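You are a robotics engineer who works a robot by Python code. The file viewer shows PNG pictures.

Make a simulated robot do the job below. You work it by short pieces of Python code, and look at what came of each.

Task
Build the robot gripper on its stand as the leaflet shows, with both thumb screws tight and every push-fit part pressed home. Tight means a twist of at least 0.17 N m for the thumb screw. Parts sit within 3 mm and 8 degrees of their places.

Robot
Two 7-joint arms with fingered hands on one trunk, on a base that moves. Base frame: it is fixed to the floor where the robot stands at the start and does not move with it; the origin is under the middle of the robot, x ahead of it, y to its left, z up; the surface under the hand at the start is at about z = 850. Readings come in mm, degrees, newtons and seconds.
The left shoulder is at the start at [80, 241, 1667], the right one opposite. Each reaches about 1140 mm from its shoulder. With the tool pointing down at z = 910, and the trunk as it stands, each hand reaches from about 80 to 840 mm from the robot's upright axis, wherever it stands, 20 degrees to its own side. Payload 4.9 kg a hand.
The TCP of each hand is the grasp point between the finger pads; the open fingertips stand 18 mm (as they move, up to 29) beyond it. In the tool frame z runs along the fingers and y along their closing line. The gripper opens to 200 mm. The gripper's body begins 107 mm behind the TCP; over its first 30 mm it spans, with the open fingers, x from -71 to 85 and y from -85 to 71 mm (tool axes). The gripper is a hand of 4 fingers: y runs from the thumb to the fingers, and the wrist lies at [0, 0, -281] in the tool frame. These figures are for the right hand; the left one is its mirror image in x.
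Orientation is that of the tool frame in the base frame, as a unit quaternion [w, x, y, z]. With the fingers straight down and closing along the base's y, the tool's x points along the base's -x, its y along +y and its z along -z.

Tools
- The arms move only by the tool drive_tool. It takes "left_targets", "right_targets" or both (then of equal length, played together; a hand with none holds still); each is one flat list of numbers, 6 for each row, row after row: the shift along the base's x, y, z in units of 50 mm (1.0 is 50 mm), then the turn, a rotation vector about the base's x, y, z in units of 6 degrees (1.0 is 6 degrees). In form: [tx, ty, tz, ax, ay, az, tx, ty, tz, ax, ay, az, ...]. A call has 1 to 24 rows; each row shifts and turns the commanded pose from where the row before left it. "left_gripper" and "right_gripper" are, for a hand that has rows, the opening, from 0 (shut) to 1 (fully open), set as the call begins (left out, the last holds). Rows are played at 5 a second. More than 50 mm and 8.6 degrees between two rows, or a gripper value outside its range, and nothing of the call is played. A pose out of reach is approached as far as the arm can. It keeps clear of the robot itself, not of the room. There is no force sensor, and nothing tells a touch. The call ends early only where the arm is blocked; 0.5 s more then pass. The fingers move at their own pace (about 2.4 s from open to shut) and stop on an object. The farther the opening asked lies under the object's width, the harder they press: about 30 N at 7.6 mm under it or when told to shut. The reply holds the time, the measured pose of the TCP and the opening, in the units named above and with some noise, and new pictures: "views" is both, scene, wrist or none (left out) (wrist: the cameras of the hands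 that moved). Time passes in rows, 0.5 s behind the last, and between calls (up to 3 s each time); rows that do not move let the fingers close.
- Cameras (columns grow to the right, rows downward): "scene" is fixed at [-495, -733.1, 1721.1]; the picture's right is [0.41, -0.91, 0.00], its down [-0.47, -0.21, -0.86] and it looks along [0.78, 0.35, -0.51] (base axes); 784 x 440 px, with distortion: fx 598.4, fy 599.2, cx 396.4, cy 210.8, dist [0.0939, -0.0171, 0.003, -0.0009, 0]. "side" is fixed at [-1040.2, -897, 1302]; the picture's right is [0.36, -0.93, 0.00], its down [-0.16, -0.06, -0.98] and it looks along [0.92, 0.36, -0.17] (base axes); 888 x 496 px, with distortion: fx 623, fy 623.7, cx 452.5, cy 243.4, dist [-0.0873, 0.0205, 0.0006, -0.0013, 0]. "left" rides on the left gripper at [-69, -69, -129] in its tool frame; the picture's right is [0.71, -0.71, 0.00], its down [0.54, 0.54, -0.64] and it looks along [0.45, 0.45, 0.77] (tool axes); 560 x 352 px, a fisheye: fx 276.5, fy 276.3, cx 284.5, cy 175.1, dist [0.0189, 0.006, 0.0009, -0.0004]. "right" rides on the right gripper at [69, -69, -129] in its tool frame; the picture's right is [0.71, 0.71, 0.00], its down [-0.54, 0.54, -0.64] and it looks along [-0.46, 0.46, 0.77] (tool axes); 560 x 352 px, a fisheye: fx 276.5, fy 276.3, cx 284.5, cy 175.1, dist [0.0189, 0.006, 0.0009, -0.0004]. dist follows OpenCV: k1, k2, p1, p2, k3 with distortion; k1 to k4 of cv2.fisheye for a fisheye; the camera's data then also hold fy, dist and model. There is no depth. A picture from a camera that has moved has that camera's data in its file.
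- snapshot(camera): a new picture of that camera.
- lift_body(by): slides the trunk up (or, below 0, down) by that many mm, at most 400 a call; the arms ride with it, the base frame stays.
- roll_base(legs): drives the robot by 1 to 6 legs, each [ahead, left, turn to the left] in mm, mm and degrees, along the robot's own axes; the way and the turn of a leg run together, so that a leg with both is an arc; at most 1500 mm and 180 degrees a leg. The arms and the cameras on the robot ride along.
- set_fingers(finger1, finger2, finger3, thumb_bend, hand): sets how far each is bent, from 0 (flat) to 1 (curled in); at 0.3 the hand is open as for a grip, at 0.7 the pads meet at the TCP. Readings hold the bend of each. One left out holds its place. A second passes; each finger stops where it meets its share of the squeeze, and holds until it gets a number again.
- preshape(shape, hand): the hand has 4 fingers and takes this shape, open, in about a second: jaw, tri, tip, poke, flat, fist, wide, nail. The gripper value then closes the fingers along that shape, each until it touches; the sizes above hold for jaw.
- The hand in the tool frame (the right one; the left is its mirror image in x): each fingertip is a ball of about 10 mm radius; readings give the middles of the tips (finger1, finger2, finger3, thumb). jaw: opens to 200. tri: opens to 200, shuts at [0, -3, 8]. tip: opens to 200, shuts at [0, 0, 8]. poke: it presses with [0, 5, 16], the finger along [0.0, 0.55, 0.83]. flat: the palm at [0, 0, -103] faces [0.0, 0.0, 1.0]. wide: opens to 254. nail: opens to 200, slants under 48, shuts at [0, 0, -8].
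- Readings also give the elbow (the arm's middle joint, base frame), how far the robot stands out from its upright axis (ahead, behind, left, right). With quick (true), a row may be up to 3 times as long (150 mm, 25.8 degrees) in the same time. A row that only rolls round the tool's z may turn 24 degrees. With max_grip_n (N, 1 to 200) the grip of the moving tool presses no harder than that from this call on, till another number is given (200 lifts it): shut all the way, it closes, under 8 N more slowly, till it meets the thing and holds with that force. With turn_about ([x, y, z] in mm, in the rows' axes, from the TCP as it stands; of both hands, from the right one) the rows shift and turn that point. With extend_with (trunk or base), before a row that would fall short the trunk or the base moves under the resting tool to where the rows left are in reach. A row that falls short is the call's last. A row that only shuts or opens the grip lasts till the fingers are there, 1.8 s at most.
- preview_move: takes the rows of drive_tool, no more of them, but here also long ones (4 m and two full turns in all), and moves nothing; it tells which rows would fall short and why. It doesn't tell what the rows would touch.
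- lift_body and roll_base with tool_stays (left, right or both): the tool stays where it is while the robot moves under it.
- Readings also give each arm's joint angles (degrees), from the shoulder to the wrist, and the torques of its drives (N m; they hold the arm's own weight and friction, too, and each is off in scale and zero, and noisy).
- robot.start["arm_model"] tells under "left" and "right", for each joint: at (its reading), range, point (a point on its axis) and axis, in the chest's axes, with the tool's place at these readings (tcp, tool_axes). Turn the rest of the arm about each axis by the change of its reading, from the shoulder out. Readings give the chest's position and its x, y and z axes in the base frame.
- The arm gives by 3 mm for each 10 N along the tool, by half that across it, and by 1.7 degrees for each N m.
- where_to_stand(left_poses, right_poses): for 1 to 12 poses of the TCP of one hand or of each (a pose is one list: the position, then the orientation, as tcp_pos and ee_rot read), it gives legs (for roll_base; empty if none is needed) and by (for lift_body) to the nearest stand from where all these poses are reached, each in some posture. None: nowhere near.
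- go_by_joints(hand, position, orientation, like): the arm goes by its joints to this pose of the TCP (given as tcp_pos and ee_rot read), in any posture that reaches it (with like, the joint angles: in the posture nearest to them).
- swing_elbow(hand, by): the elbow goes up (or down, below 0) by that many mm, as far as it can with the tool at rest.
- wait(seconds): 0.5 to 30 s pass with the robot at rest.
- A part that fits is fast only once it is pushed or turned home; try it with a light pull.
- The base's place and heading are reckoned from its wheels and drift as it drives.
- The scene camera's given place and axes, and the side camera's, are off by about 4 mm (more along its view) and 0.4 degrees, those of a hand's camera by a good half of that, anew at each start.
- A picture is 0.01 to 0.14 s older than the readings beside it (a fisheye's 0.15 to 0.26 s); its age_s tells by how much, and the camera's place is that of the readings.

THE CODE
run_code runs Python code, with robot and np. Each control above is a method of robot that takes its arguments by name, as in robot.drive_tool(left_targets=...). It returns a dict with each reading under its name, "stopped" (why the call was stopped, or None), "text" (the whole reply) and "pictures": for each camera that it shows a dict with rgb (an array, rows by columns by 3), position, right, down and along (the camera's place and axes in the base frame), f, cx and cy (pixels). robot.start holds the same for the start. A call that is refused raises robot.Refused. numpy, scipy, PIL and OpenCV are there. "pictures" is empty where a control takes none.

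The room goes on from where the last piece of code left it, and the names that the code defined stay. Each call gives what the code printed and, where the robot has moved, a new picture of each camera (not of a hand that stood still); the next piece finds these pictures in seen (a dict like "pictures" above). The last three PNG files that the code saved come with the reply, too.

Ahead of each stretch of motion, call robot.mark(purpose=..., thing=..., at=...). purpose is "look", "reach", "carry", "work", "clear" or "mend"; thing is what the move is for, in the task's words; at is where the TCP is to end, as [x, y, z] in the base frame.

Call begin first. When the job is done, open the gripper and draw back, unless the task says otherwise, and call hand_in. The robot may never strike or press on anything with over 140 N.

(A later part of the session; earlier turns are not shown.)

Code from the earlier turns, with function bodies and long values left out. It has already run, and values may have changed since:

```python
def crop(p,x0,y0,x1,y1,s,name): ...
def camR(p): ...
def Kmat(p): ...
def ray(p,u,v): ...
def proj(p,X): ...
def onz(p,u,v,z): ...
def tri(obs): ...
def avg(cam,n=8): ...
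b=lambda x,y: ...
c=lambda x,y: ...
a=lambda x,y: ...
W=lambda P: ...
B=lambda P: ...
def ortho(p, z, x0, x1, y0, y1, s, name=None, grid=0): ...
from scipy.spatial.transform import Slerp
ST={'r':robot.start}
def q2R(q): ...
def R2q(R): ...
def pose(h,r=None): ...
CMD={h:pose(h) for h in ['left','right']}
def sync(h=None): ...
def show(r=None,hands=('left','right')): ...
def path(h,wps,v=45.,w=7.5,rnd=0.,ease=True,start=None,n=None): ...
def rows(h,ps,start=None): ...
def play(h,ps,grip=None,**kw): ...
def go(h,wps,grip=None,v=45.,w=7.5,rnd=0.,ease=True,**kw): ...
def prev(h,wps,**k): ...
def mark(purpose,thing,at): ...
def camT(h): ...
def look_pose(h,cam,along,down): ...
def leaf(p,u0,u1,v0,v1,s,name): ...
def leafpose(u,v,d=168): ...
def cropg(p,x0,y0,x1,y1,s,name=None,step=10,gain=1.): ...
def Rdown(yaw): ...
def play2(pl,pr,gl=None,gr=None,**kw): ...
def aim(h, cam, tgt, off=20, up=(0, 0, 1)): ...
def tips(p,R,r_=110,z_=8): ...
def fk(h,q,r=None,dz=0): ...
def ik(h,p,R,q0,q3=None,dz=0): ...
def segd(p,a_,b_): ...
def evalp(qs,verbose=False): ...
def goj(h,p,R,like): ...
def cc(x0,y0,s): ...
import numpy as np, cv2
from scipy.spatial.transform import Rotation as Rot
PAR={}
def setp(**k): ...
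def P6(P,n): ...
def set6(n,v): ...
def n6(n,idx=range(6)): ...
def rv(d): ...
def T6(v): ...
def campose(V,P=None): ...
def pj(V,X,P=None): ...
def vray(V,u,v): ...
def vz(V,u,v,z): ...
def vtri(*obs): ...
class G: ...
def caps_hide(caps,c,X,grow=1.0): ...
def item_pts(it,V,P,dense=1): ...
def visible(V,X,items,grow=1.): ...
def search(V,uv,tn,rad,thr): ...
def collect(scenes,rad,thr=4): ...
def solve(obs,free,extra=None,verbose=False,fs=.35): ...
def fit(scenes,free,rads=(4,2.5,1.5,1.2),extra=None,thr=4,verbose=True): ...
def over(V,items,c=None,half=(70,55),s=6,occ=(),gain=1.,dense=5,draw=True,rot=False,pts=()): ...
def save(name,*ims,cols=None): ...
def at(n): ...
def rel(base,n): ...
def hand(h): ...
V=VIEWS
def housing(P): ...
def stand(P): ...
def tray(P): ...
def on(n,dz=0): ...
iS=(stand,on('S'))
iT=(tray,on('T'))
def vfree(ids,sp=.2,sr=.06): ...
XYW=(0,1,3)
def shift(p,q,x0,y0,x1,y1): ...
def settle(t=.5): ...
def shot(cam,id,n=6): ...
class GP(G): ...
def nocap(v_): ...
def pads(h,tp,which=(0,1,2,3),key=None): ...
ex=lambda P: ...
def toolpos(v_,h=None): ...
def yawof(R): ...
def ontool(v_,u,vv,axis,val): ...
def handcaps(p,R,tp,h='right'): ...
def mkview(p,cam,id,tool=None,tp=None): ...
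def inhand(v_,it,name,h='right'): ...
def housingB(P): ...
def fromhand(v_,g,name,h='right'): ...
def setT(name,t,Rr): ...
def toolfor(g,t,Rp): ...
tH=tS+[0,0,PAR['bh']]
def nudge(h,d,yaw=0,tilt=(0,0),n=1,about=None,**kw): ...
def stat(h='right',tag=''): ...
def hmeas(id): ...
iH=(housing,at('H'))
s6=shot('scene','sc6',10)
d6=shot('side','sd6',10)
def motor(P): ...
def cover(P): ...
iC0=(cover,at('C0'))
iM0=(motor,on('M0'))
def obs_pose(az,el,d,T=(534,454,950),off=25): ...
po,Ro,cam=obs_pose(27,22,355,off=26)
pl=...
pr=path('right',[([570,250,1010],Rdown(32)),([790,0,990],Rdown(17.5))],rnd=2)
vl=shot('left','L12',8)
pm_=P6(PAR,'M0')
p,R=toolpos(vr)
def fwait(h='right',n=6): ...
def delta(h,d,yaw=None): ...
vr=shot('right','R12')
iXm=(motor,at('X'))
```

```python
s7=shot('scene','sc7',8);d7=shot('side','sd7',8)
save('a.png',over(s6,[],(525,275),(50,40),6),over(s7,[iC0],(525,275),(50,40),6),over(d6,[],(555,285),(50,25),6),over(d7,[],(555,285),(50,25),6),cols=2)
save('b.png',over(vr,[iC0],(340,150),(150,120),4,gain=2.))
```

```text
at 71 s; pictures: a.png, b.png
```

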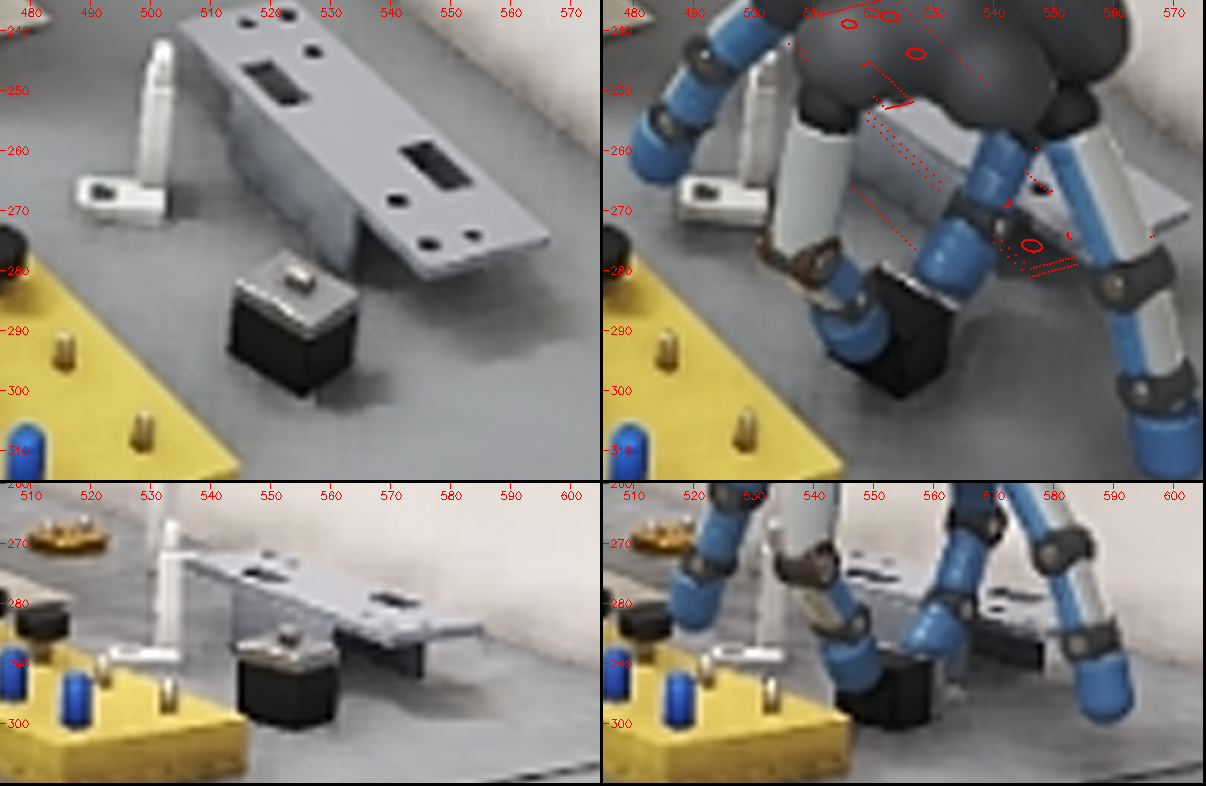

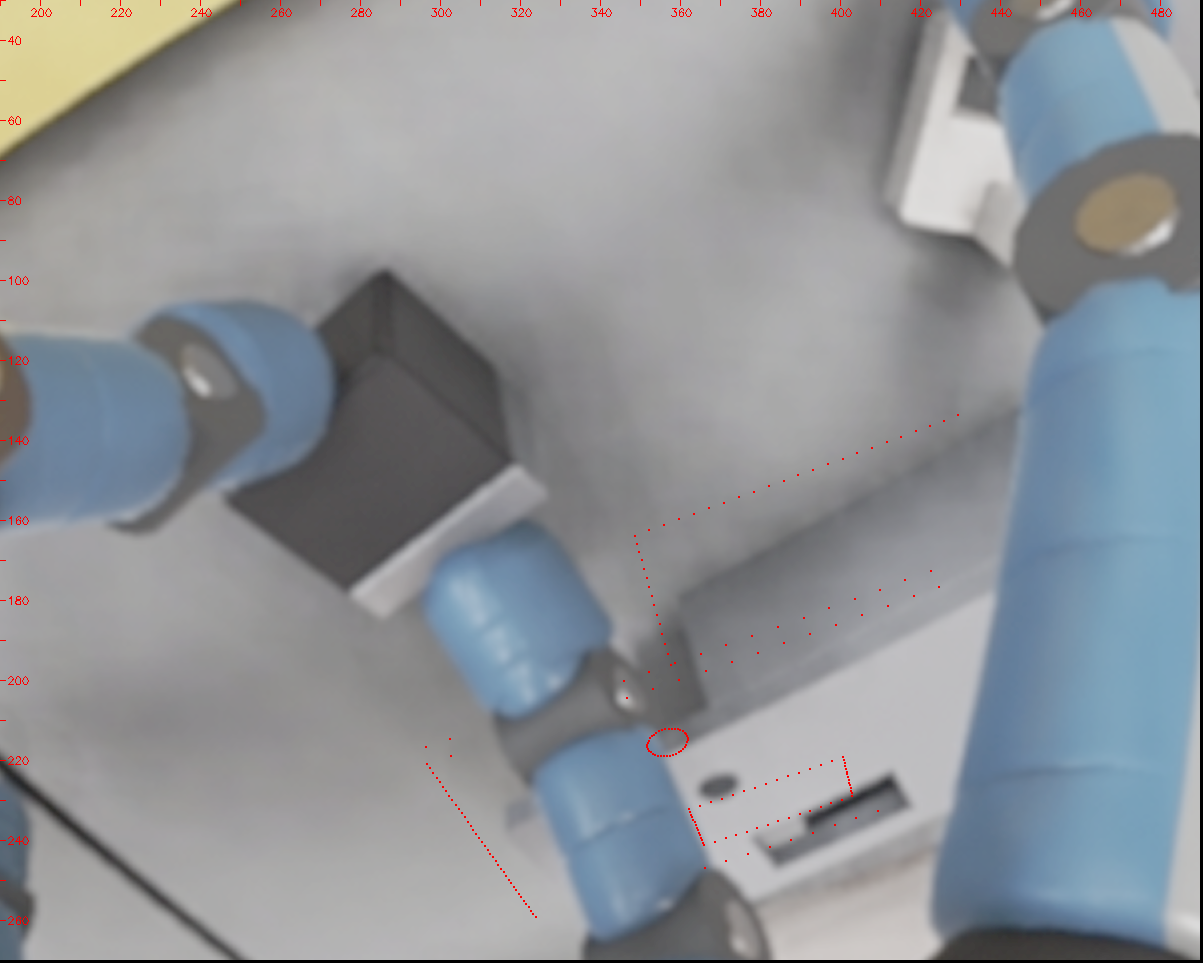

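```python
setp(mw=15,ml=18,mh=33.6,mc=5)
set6('v_R12',[0]*6);fit([(vr,[iT])],vfree(['R12'],1.,.15),rads=(3,1.5),verbose=False)
print(toolpos(vr)[0])
q_=cc(190,30,4)
print([vz(vr,*q_(*u),881) for u in[(376,358),(224,495),(385,621),(549,493)]],vz(vr,*q_(385,268),851),'cover hole',vz(vr,*q_(718,787),887.8))
def lying(name,c,yaw,tilt):
    R=rv([0,0,yaw])@rv([0,tilt,0]);setT(name,np.array(c)-R@[0,0,16.8],R)
lying('X',[836,-18,866],17,90)
set6('C0',[925,58,883.8,-12,0,0])
sc=[(vr,[iXm]),(s7,[iXm]),(d7,[iXm])]
fit(sc,n6('X'),rads=(6,4,2,1.2),thr=2.5);t,R=T6(P6(PAR,'X'));print(t+R@[0,0,16.8],R)
save('a.png',over(vr,[iXm,iC0],(330,170),(110,90),4,gain=2),over(s7,[iXm,iC0],(535,275),(40,35),7,gain=1.5))
```

```text
[833.35 -19.91 886.78]
[array([813.33,  -8.14, 881.  ]), array([822.63, -39.45, 881.  ]), array([856.56, -30.32, 881.  ]), array([845.7 ,   3.71, 881.  ])] [813.51  -6.85 851.  ] cover hole [918.1    7.27 887.8 ]
X.0=816.74(0.23) X.1=-23.30(0.26) X.2=864.43(0.38) X.3=8.61(1.47) X.4=-18.75(1.31) X.5=85.51(1.02)
R12:24/0.43 sc7:36/0.39 sd7:37/0.42
[833.14 -19.71 865.15] [[ 0.06 -0.21  0.98]
 [-0.05  0.98  0.21]
 [-1.   -0.07  0.04]]
at 71 s; pictures: a.png
```

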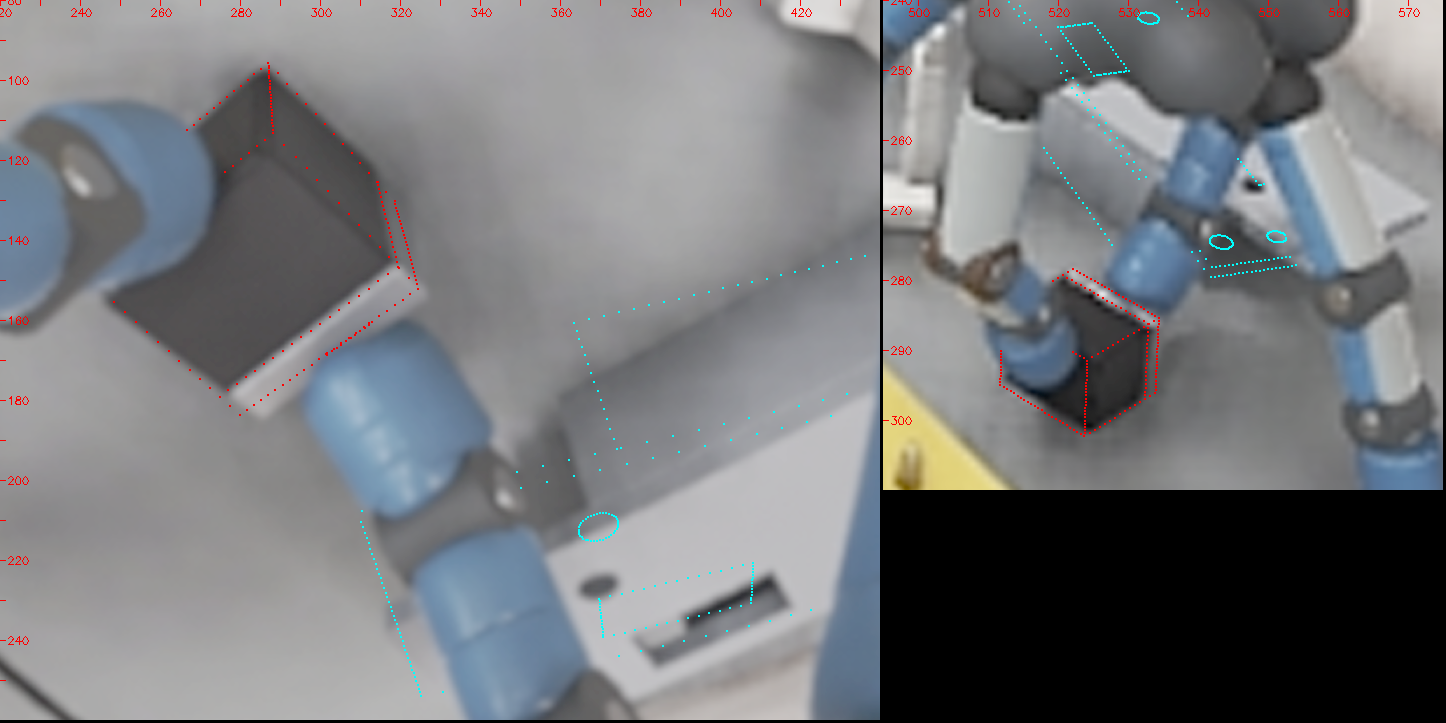

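```python
mark('mend','motor',[570,10,888])
p0=CMD['right'][0]
go('right',[(p0+[-3,0,80],),([570,10,968],Rdown(3)),([570,10,889],)],rnd=.8);settle();stat();print(ST['r']['right_fingertips'],ST['r']['right_bend'])
r=robot.set_fingers(hand='right',finger2=.56,thumb_bend=.52,finger1=.5,finger3=.5);ST['r']=r;fwait();stat();print(ST['r']['right_fingertips'],ST['r']['right_bend'])
vr=shot('right','R13');s8=shot('scene','sc8')
lying('X',[570,10,866],0,90)
fit([(vr,[iXm,iT]),(s8,[iXm])],n6('X',(0,1,2,3,4,5))+vfree(['R13'],1.,.15),rads=(6,4,2,1.2),thr=2.5);t,R=T6(P6(PAR,'X'));print(t+R@[0,0,16.8],R,toolpos(vr)[0])
save('a.png',over(vr,[iXm,iT],(283,150),(110,90),4,gain=1.6),over(s8,[iXm],None,(40,35),7,gain=1.5))
```

```text
t 74.0 cmd [570.  10. 889.] err [-1.37 -0.2   0.  ] rot [-0.1  0.  -0.1] gap 0.1 tq [ 1.05  6.97  0.96  7.63 -0.33 -0.17 -0.25]
[[137.5, 0.8, -7.4], [-0.4, 7.0, 7.7], [-138.5, 0.2, -7.2], [0.2, -4.1, 7.2]] [0.1, 0.71, 0.1, 0.7]
 t 77.3 cmd [570.  10. 889.] err [-1.23 -0.21 -0.1 ] rot [-0.1  0.  -0.1] gap 65.9 tq [ 0.78  6.96  1.46  7.36 -0.32 -0.22 -0.29]
[[60.0, 0.0, 8.3], [-0.1, 45.3, 8.1], [-59.4, 0.0, 7.2], [0.1, -55.6, 8.5]] [0.5, 0.56, 0.5, 0.52]
X.0=551.95(1.02) X.1=-18.89(0.81) X.2=884.63(0.73) X.3=36.87(1.55) X.4=-2.87(1.50) X.5=48.58(1.64) v_R13.0=-0.45(0.69) v_R13.1=-1.41(0.78) v_R13.2=1.05(0.69) v_R13.3=-0.17(0.12) v_R13.4=-0.04(0.13) v_R13.5=-0.12(0.12)
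R13:6/0.03 R13:18/0.16 sc8:26/0.55
[564.54 -18.14 895.73] [[ 0.52 -0.41  0.75]
 [ 0.58  0.81  0.04]
 [-0.63  0.41  0.66]] [568.98   7.85 887.57]
at 77 s; pictures: scene, right, side, a.png
```

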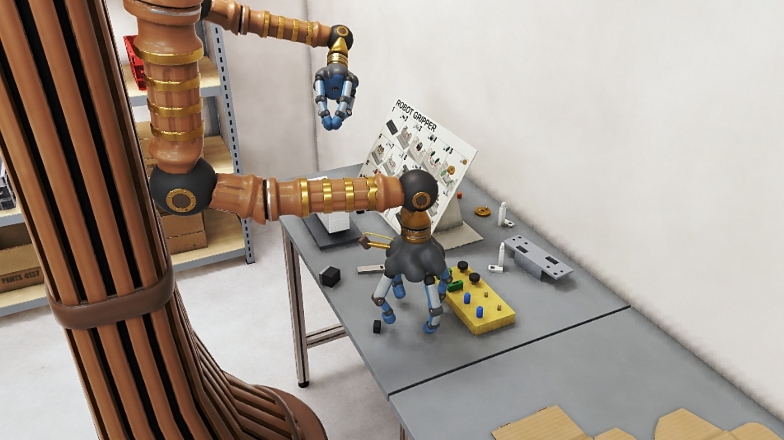

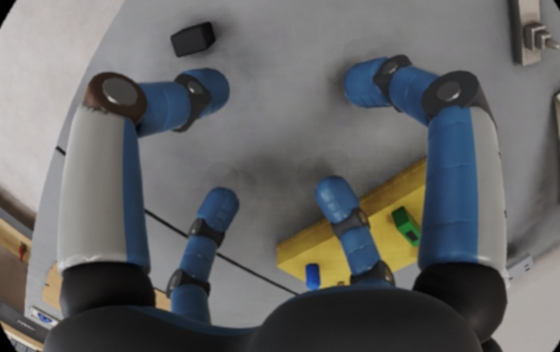

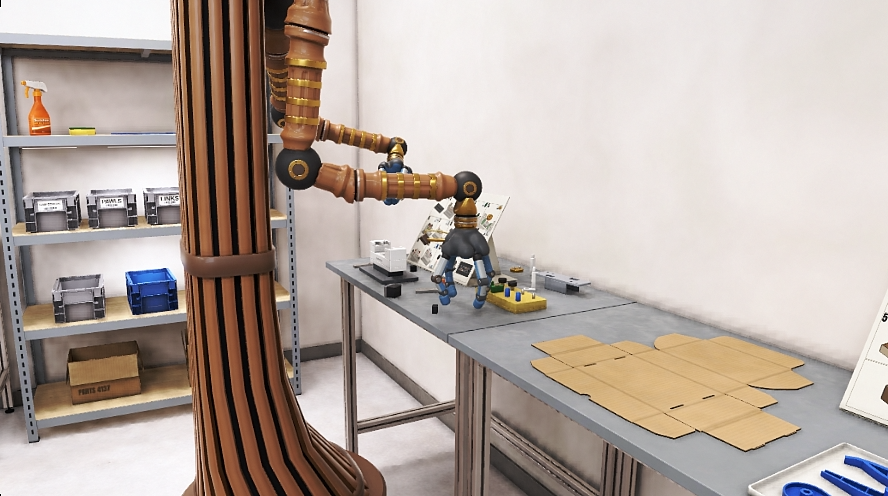

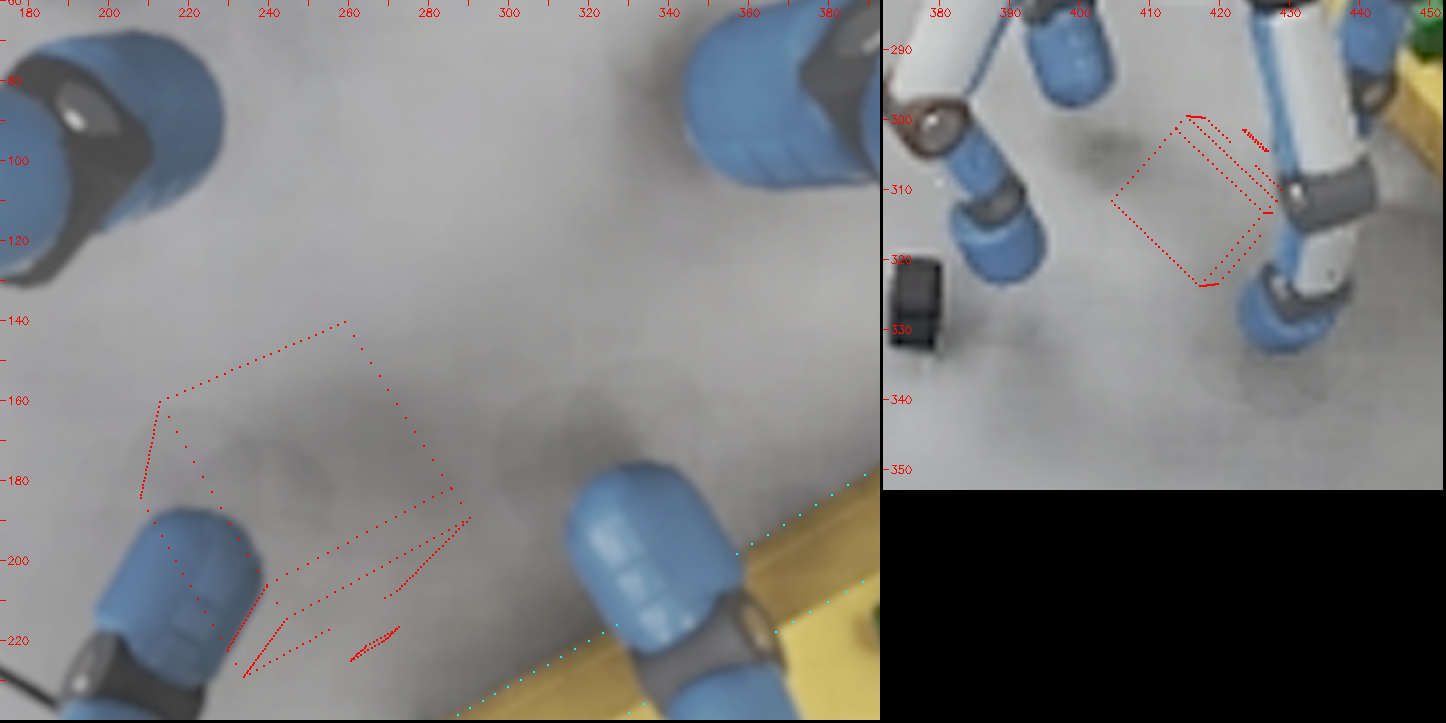

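```python
d8=shot('side','sd8',8);vl=shot('left','L13',8);s8=shot('scene','sc8',10)
save('a.png',over(s6,[],(445,270),(135,80),3.5),over(s8,[],(445,270),(135,80),3.5),cols=1)
save('b.png',over(s8,[],(331,276),(22,20),11,gain=1.8),over(d8,[],(393,290),(22,20),11,gain=1.8),over(vl,[],[450,210,866],(22,20),11,gain=1.8))
print(vtri((s8,330,276),(d8,392,290)))
```

```text
(array([451.86, 214.88, 865.06]), [0.6, 0.5])
at 77 s; pictures: a.png, b.png
```

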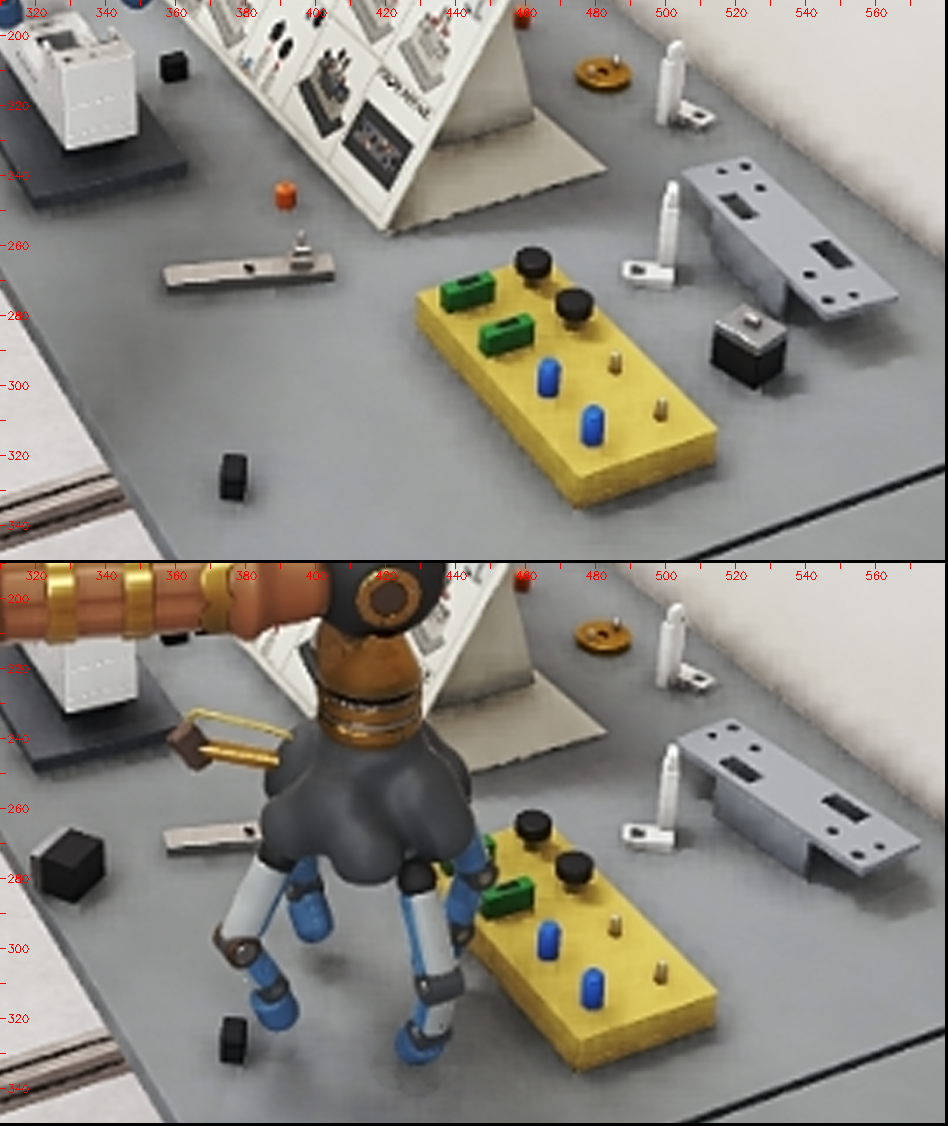

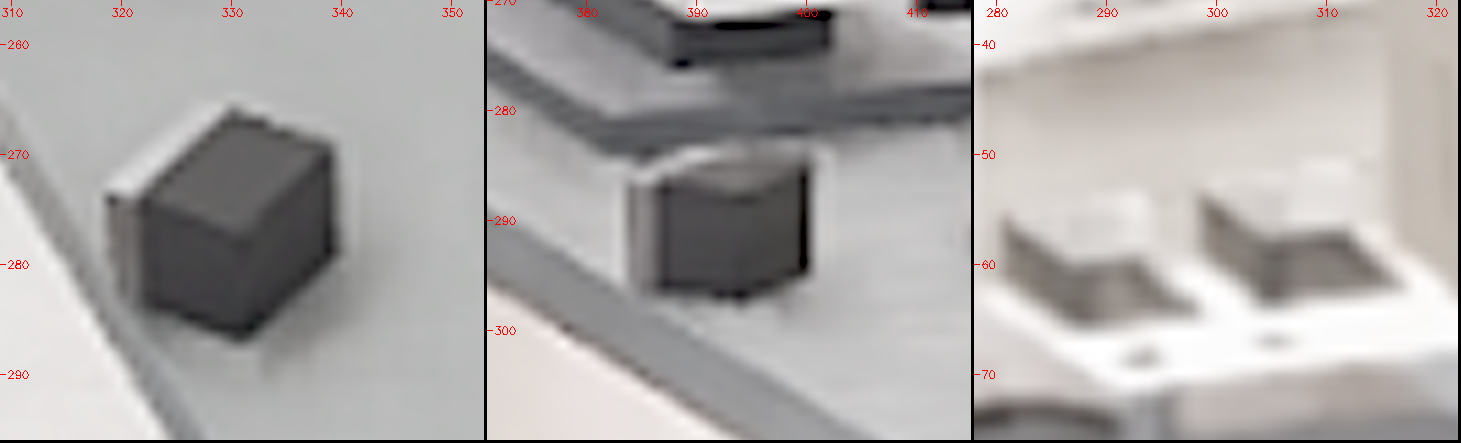

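```python
print([vz(s8,*u,881) for u in[(330,265.3),(339.3,269.3),(330.8,277),(318.6,273.5)]],vz(s8,331,287,851))
def lie(n): # params: x y - yaw of the motor's top direction ; tilt fixed at 90
    def f(P,V):
        q=P6(P,n);R=rv([0,0,q[3]])@rv([0,90+q[4],0]);return np.array([q[0],q[1],P['zt']+15+q[2]])-R@[0,0,16.8],R
    return f
set6('ML',[451,215,0,128,0,0]);iML=(motor,lie('ML'))
fit([(s8,[iML]),(d8,[iML])],n6('ML',(0,1,2,3)),rads=(3,2,1.2))
fit([(s8,[iC0]),(d8,[iC0])],n6('C0',XYW),rads=(8,5,3,1.5))
save('a.png',over(s8,[iML],(331,276),(22,20),9,gain=1.8),over(d8,[iML],(393,290),(22,20),9,gain=1.8),over(s8,[iC0],None,(42,30),6))
print('edge',[vz(s8,*u,851.2) for u in[(313,270),(326,290)]])
```

```text
[array([460.62, 233.07, 881.  ]), array([474.92, 208.84, 881.  ]), array([446.83, 189.22, 881.  ]), array([425.86, 213.83, 881.  ])] [446.5  191.15 851.  ]
ML.0=452.32(0.39) ML.1=216.74(0.88) ML.2=-3.03(0.52) ML.3=126.58(1.52)
sc8:43/0.16 sd8:43/0.33
C0.0=925.72(0.22) C0.1=58.17(0.20) C0.3=7.76(0.22)
sc8:131/0.17 sd8:130/0.63
edge [array([429.62, 271.88, 851.2 ]), array([432.22, 185.29, 851.2 ])]
at 77 s; pictures: a.png
```

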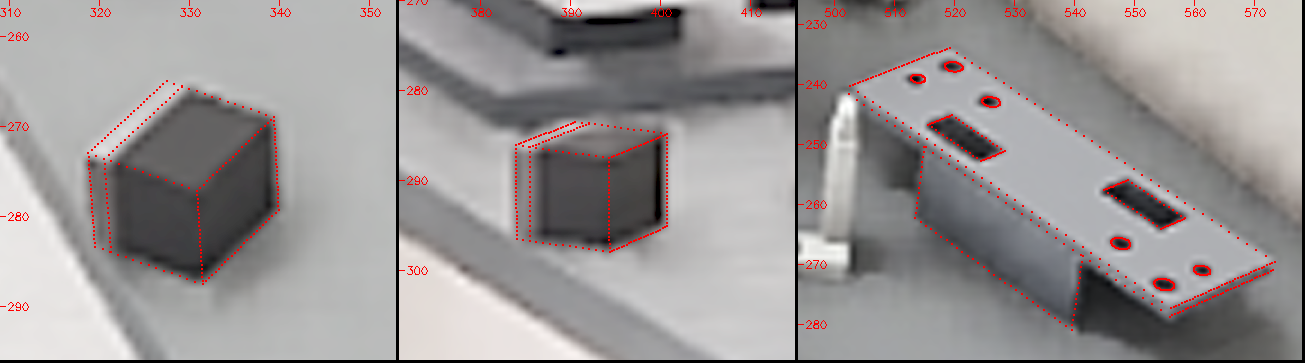

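```python
mark('mend','motor',[446,225.5,874])
wps=[([565,20,935],Rdown(8)),([446,225.5,940],Rdown(36.6)),([446,225.5,915],)]
ps=path('right',wps,rnd=.6)
print(robot.preview_move(right_targets=rows('right',ps+path('right',[([446,225.5,874],)],start=ps[-1])))['text'])
play('right',ps[:2]);play('right',ps[2:],grip=58/200,max_grip_n=2.5);fwait();stat();print(ST['r']['right_fingertips'],ST['r']['right_shape'])
vr=shot('right','R14');PAR['ML.2']=0
fit([(vr,[iML]),(s8,[iML])],n6('ML',(0,1,3)),rads=(6,4,2,1.2),thr=2.5);p,R=toolpos(vr);print(p,yawof(R))
save('a.png',over(vr,[iML,pads('right',ST['r']['right_fingertips'],(1,3))],(283,130),(110,90),4,gain=1.4))
```

```text
every row is in reach
right fingertips at the last pose, as now bent (base frame): [[490.0, -54.0, 866.0], [531.0, -117.0, 866.0], [483.0, -173.0, 866.0], [431.0, -111.0, 866.0]]
 t 81.4 cmd [446.  225.5 915. ] err [-0.76  0.59 -0.7 ] rot [0.  0.2 0.1] gap 57.8 tq [ 0.7  -0.75  0.29  7.24 -0.27 -0.19 -0.34]
[[147.1, 0.0, -12.7], [0.5, 39.1, 8.2], [-145.7, -0.3, -13.5], [0.2, -37.3, 8.2]] tip
ML.0=451.78(0.22) ML.1=214.93(0.16) ML.3=124.89(0.59)
R14:29/0.41 sc8:45/0.40
[446.77 225.66 913.1 ] 36.68095013545126
at 81 s; pictures: scene, right, side, a.png
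```

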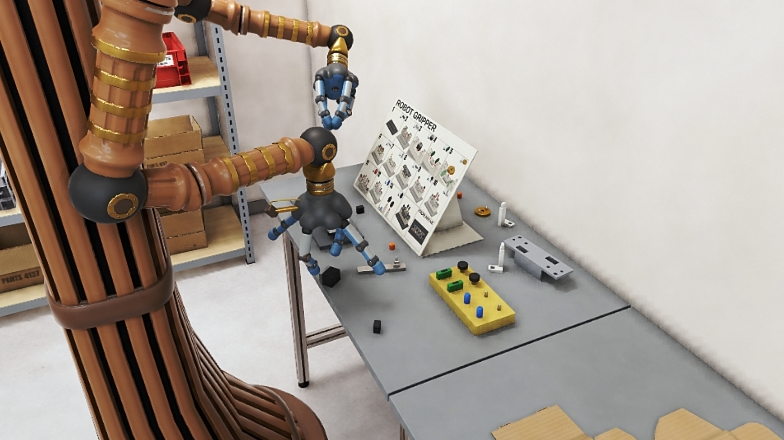

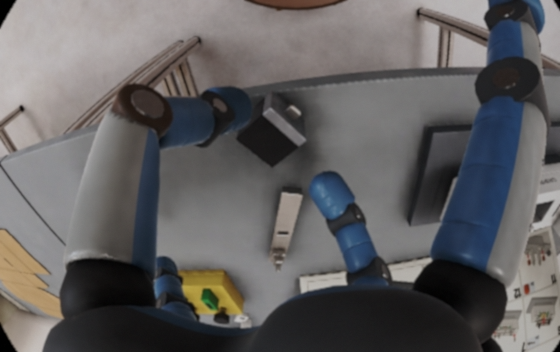

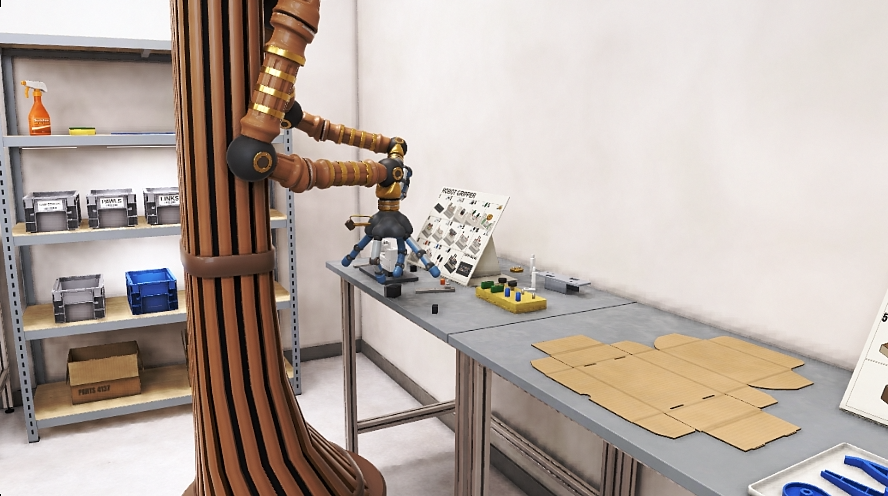

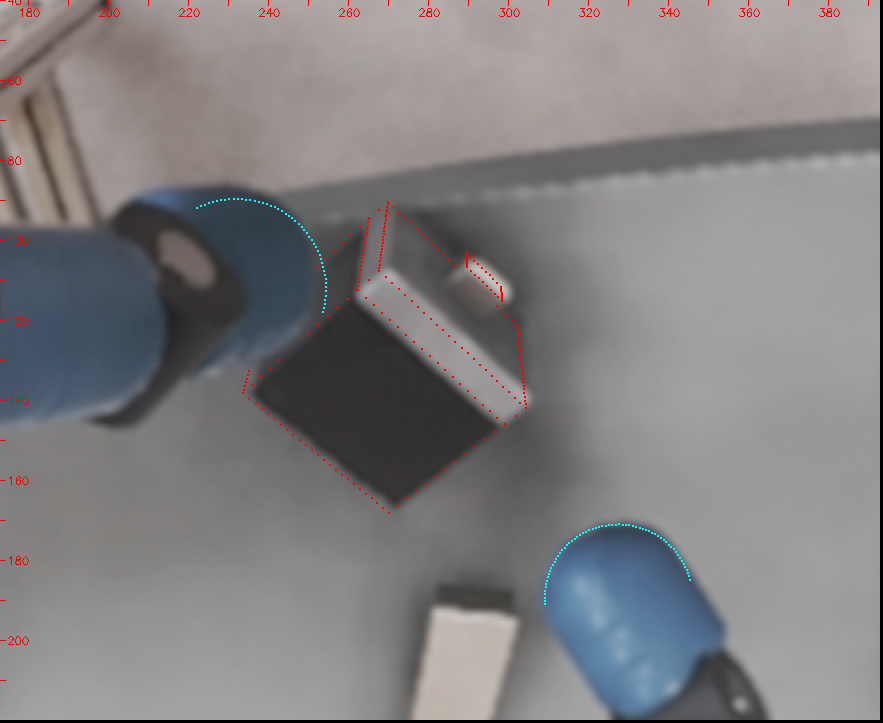

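```python
go('right',[delta('right',[-1.6,-1.5,-8],-1),delta('right',[-1.6,-1.5,-38.5],-1)],v=16);stat();print(ST['r']['right_fingertips'])
assert abs(pose('right')[0][2]-CMD['right'][0][2])<2.5
go('right',[(None,)],grip=0,max_grip_n=2.5);fwait(n=10);stat();print(ST['r']['right_fingertips'])
va=shot('right','R15')
nudge('right',[2,0,10],n=3);settle();stat();print(ST['r']['right_fingertips'])
vr=shot('right','R16');d9=shot('side','sd9')
save('a.png',over(va,[],(283,140),(70,70),4,gain=1.4),over(vr,[],(283,140),(70,70),4,gain=1.4),over(d9,[],(390,285),(25,25),8,gain=1.4))
```

```text
t 82.7 cmd [444.4 224.  876.5] err [-0.34 -2.42 -0.1 ] rot [-0.1  0.2  0.1] gap 57.8 tq [ 0.5  -1.21  0.44  7.48 -0.43 -0.13 -0.22]
[[147.1, 0.0, -12.7], [0.5, 39.1, 8.2], [-145.7, -0.3, -13.5], [0.2, -37.3, 8.2]]
 t 85.4 cmd [444.4 224.  876.5] err [-0.26 -2.36  0.1 ] rot [-0.1  0.2  0.2] gap 33.4 tq [ 0.68 -0.88  0.34  7.06 -0.37 -0.32 -0.29]
[[134.7, -0.7, -4.2], [0.2, 29.5, 8.2], [-135.2, 0.0, -5.4], [-0.1, -23.8, 8.4]]
 t 87.0 cmd [446.4 224.  886.5] err [-0.99  0.02  0.5 ] rot [-0.1  0.2  0.1] gap 33.4 tq [ 0.95  0.32  0.41  7.59 -0.31 -0.06 -0.24]
[[134.7, -0.7, -4.2], [0.6, 28.0, 8.2], [-135.2, 0.0, -5.4], [-0.1, -23.8, 8.4]]
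at 87 s; pictures: scene, right, side, a.png
```

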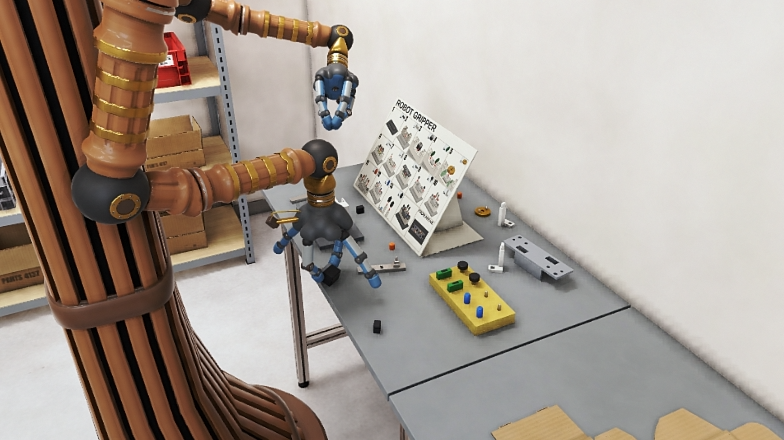

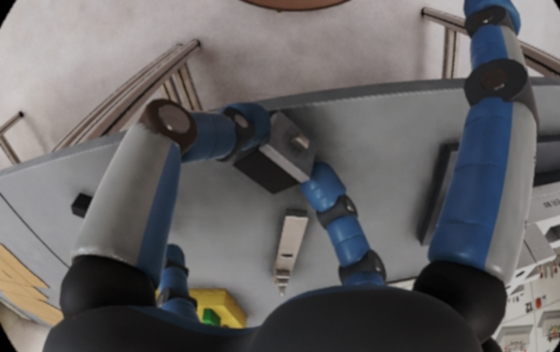

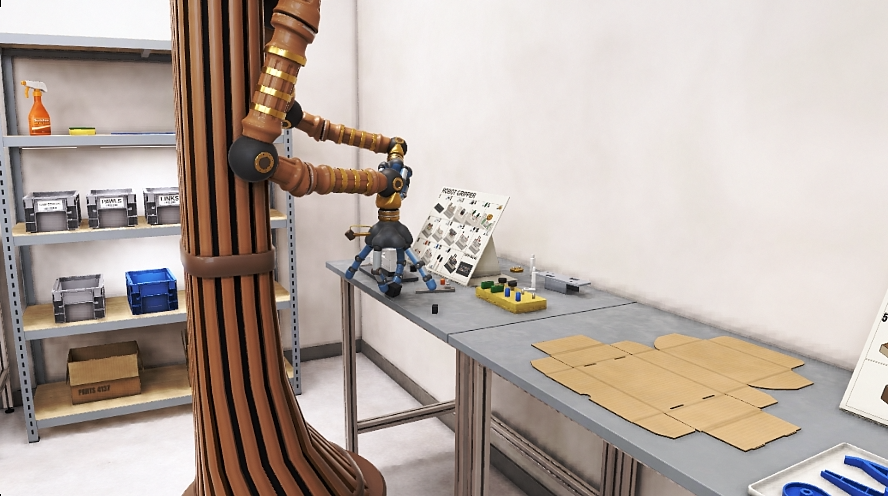

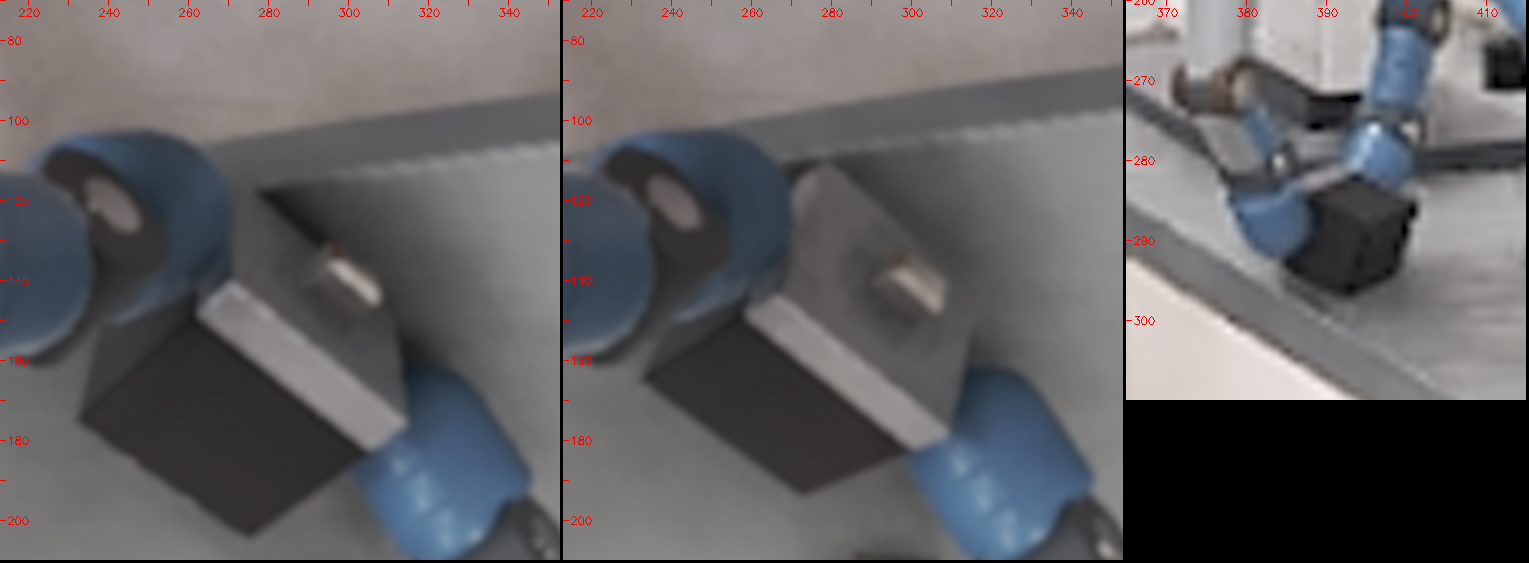

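```python
go('right',[delta('right',[5,-6,7]),delta('right',[14,-17,11])],v=5,ease=False);settle();stat();print(ST['r']['right_fingertips'])
vr=shot('right','R17');d9=shot('side','sd9');s9=shot('scene','sc9')
p,R=toolpos(vr)
def hung(n):
    def f(P,V):
        q=P6(P,n);R=rv([0,0,q[3]])@rv([0,q[4],0])@rv([q[5],0,0]);return q[:3]-R@[0,0,27],R
    return f
set6('MH',[*(p-[0,0,8]),125.5,45,0]);iMH=(motor,hung('MH'));setp(mh=34,mc=6)
fit([(vr,[iMH]),(d9,[iMH]),(s9,[iMH])],n6('MH'),rads=(8,5,3,2,1.2),thr=2.5);print(p)
save('a.png',over(vr,[iMH],(283,140),(70,70),4,gain=1.6),over(d9,[iMH],None,(25,25),8,gain=1.4),over(s9,[iMH],None,(25,25),8,gain=1.4))
```

```text
t 89.1 cmd [460.4 207.  897.5] err [-1.48 -0.63 -1.1 ] rot [-0.1  0.2  0.1] gap 34.1 tq [ 0.73  0.41  0.38  7.8  -0.32 -0.18 -0.27]
[[134.6, -1.0, -4.1], [-0.1, 29.0, 8.6], [-134.7, 0.0, -4.1], [-0.1, -23.8, 8.4]]
MH.0=464.05(0.26) MH.1=203.69(0.17) MH.2=890.51(0.29) MH.3=106.50(1.90) MH.4=57.30(0.87) MH.5=-25.36(1.97)
R17:17/0.64 sd9:34/0.49 sc9:40/0.46
[461.68 205.83 895.9 ]
at 89 s; pictures: scene, right, side, a.png
```

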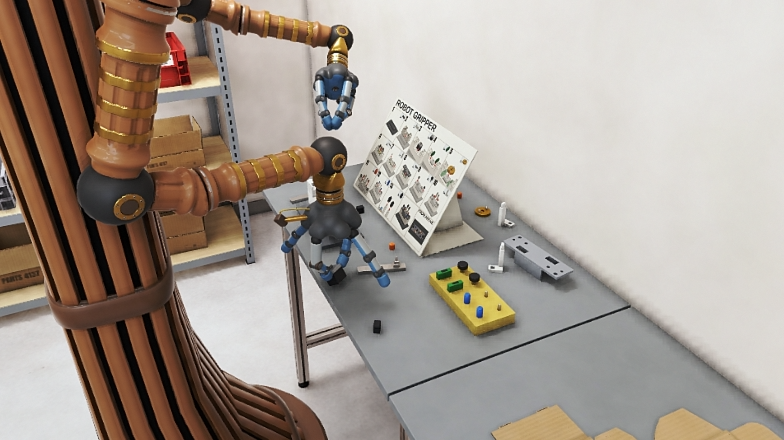

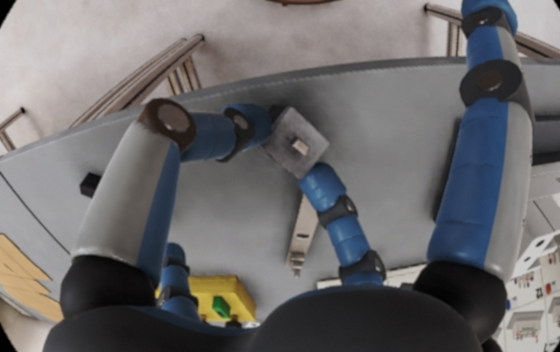

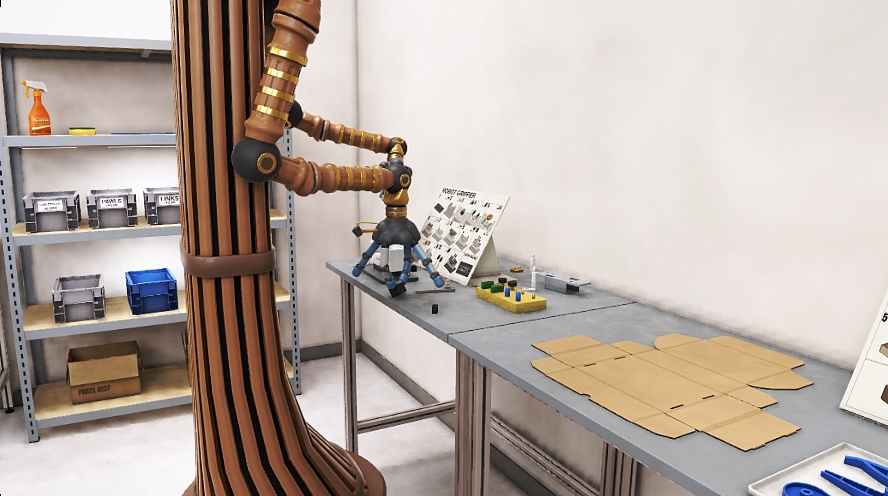

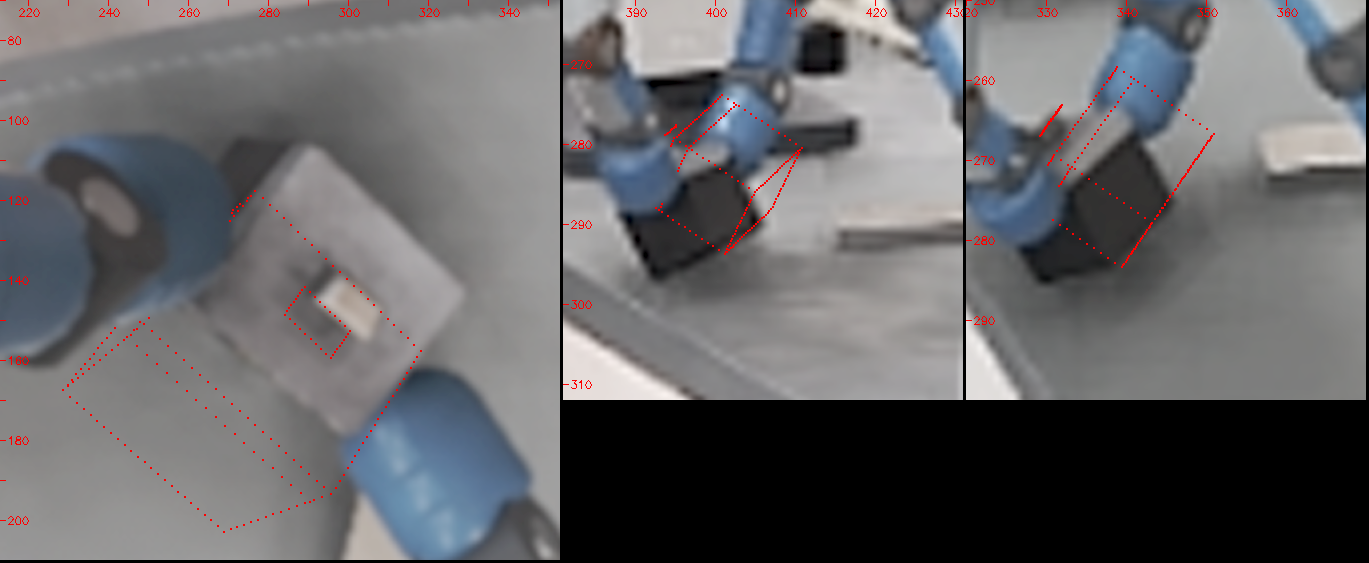

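```python
def pfit(it,obs,free):
    def ex(P):
        o=[]
        for v_,X,uv in obs:
            t,R=it[1](P,v_);o+=list((pj(v_,t+R@np.array(X,float),P)-uv)/.7)
        return np.array(o)
    solve([],free,ex);print('pfit',np.round(ex(PAR)*.7,1))
set6('MH',[*(p-[0,0,15]),125.5,30,0])
pfit(iMH,[(vr,(15,18,34),(289,105.5)),(vr,(15,-18,34),(329.5,143)),(vr,(-15,18,34),(259,145)),(vr,(0,0,41),(299.5,147)),(d9,(15,18,0),(393,297)),(s9,(15,18,0),(329,285.5))],n6('MH'))
fit([(vr,[iMH]),(d9,[iMH]),(s9,[iMH])],n6('MH'),rads=(3,2,1.2),thr=2.5);t,R=iMH[1](PAR,None);print('edge',t+R@[15,0,0],'pinch in motor frame',(p-[0,0,8]-t)@R)
save('a.png',over(vr,[iMH],(283,140),(70,70),4,gain=1.6),over(d9,[iMH],None,(25,25),8,gain=1.4),over(s9,[iMH],None,(25,25),8,gain=1.4))
```

```text
pfit [ 1.   0.3  0.  -0.3 -1.3  0.6  0.3 -0.7 -0.4  0.3  0.6  0.1]
MH.0=460.35(0.18) MH.1=211.66(0.10) MH.2=880.23(0.20) MH.3=124.24(0.63) MH.4=28.66(0.53) MH.5=-0.90(0.63)
R17:38/0.30 sd9:39/0.43 sc9:38/0.23
edge [460.58 212.08 849.35] pinch in motor frame [-8.56  2.12 31.1 ]
at 89 s; pictures: a.png
```

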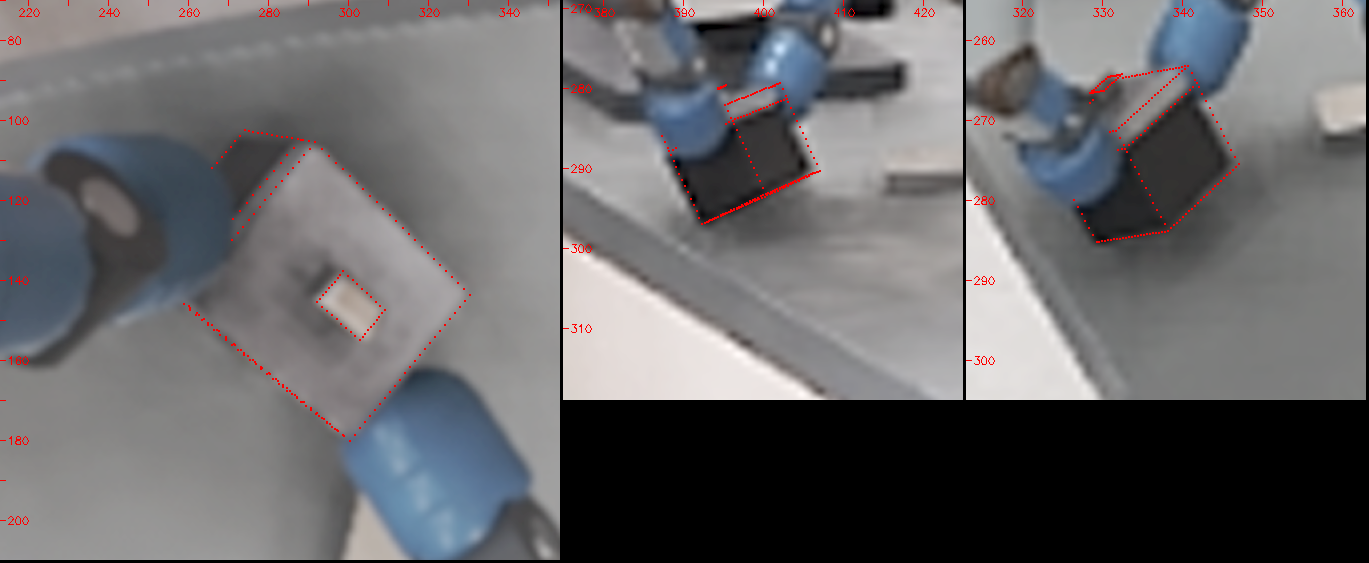

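```python
u_=np.array([np.cos(np.radians(-55.8)),np.sin(np.radians(-55.8)),0])
go('right',[delta('right',u_*10+[0,0,-3.5]),delta('right',u_*19+[0,0,-9.5]),delta('right',u_*25+[0,0,-11])],v=6,ease=False);stat()
go('right',[(None,)],grip=66/200);fwait();stat();print(ST['r']['right_fingertips'])
vr=shot('right','R18');s9=shot('scene','sc9');p,R=toolpos(vr)
set6('M0',[p[0]-3,p[1]+4,0,124.2,0,0])
fit([(vr,[iM0]),(s9,[iM0])],n6('M0',XYW)+['mh'],rads=(8,5,3,2,1.2),thr=2.5);print(p)
save('a.png',over(vr,[iM0],(283,140),(70,70),4,gain=1.6),over(s9,[iM0],None,(25,25),8,gain=1.4))
```

```text
t 90.4 cmd [474.45 186.32 886.5 ] err [ 0.44 -0.23  1.2 ] rot [0.  0.2 0.1] gap 33.5 tq [ 0.43  0.81  0.75  6.79 -0.56 -0.17 -0.23]
 t 92.9 cmd [474.45 186.32 886.5 ] err [ 0.23 -0.15  0.8 ] rot [-0.1  0.2  0.1] gap 65.9 tq [ 0.79  1.26  0.71  7.49 -0.28 -0.22 -0.28]
[[146.5, -0.5, -13.2], [0.2, 42.9, 7.4], [-145.7, -0.2, -13.7], [-0.1, -43.1, 8.7]]
M0.0=473.69(0.21) M0.1=189.25(0.13) M0.3=124.59(0.63) mh=35.02(0.35)
R18:29/0.26 sc9:43/0.80
[475.13 185.26 886.91]
at 93 s; pictures: scene, right, side, a.png
```

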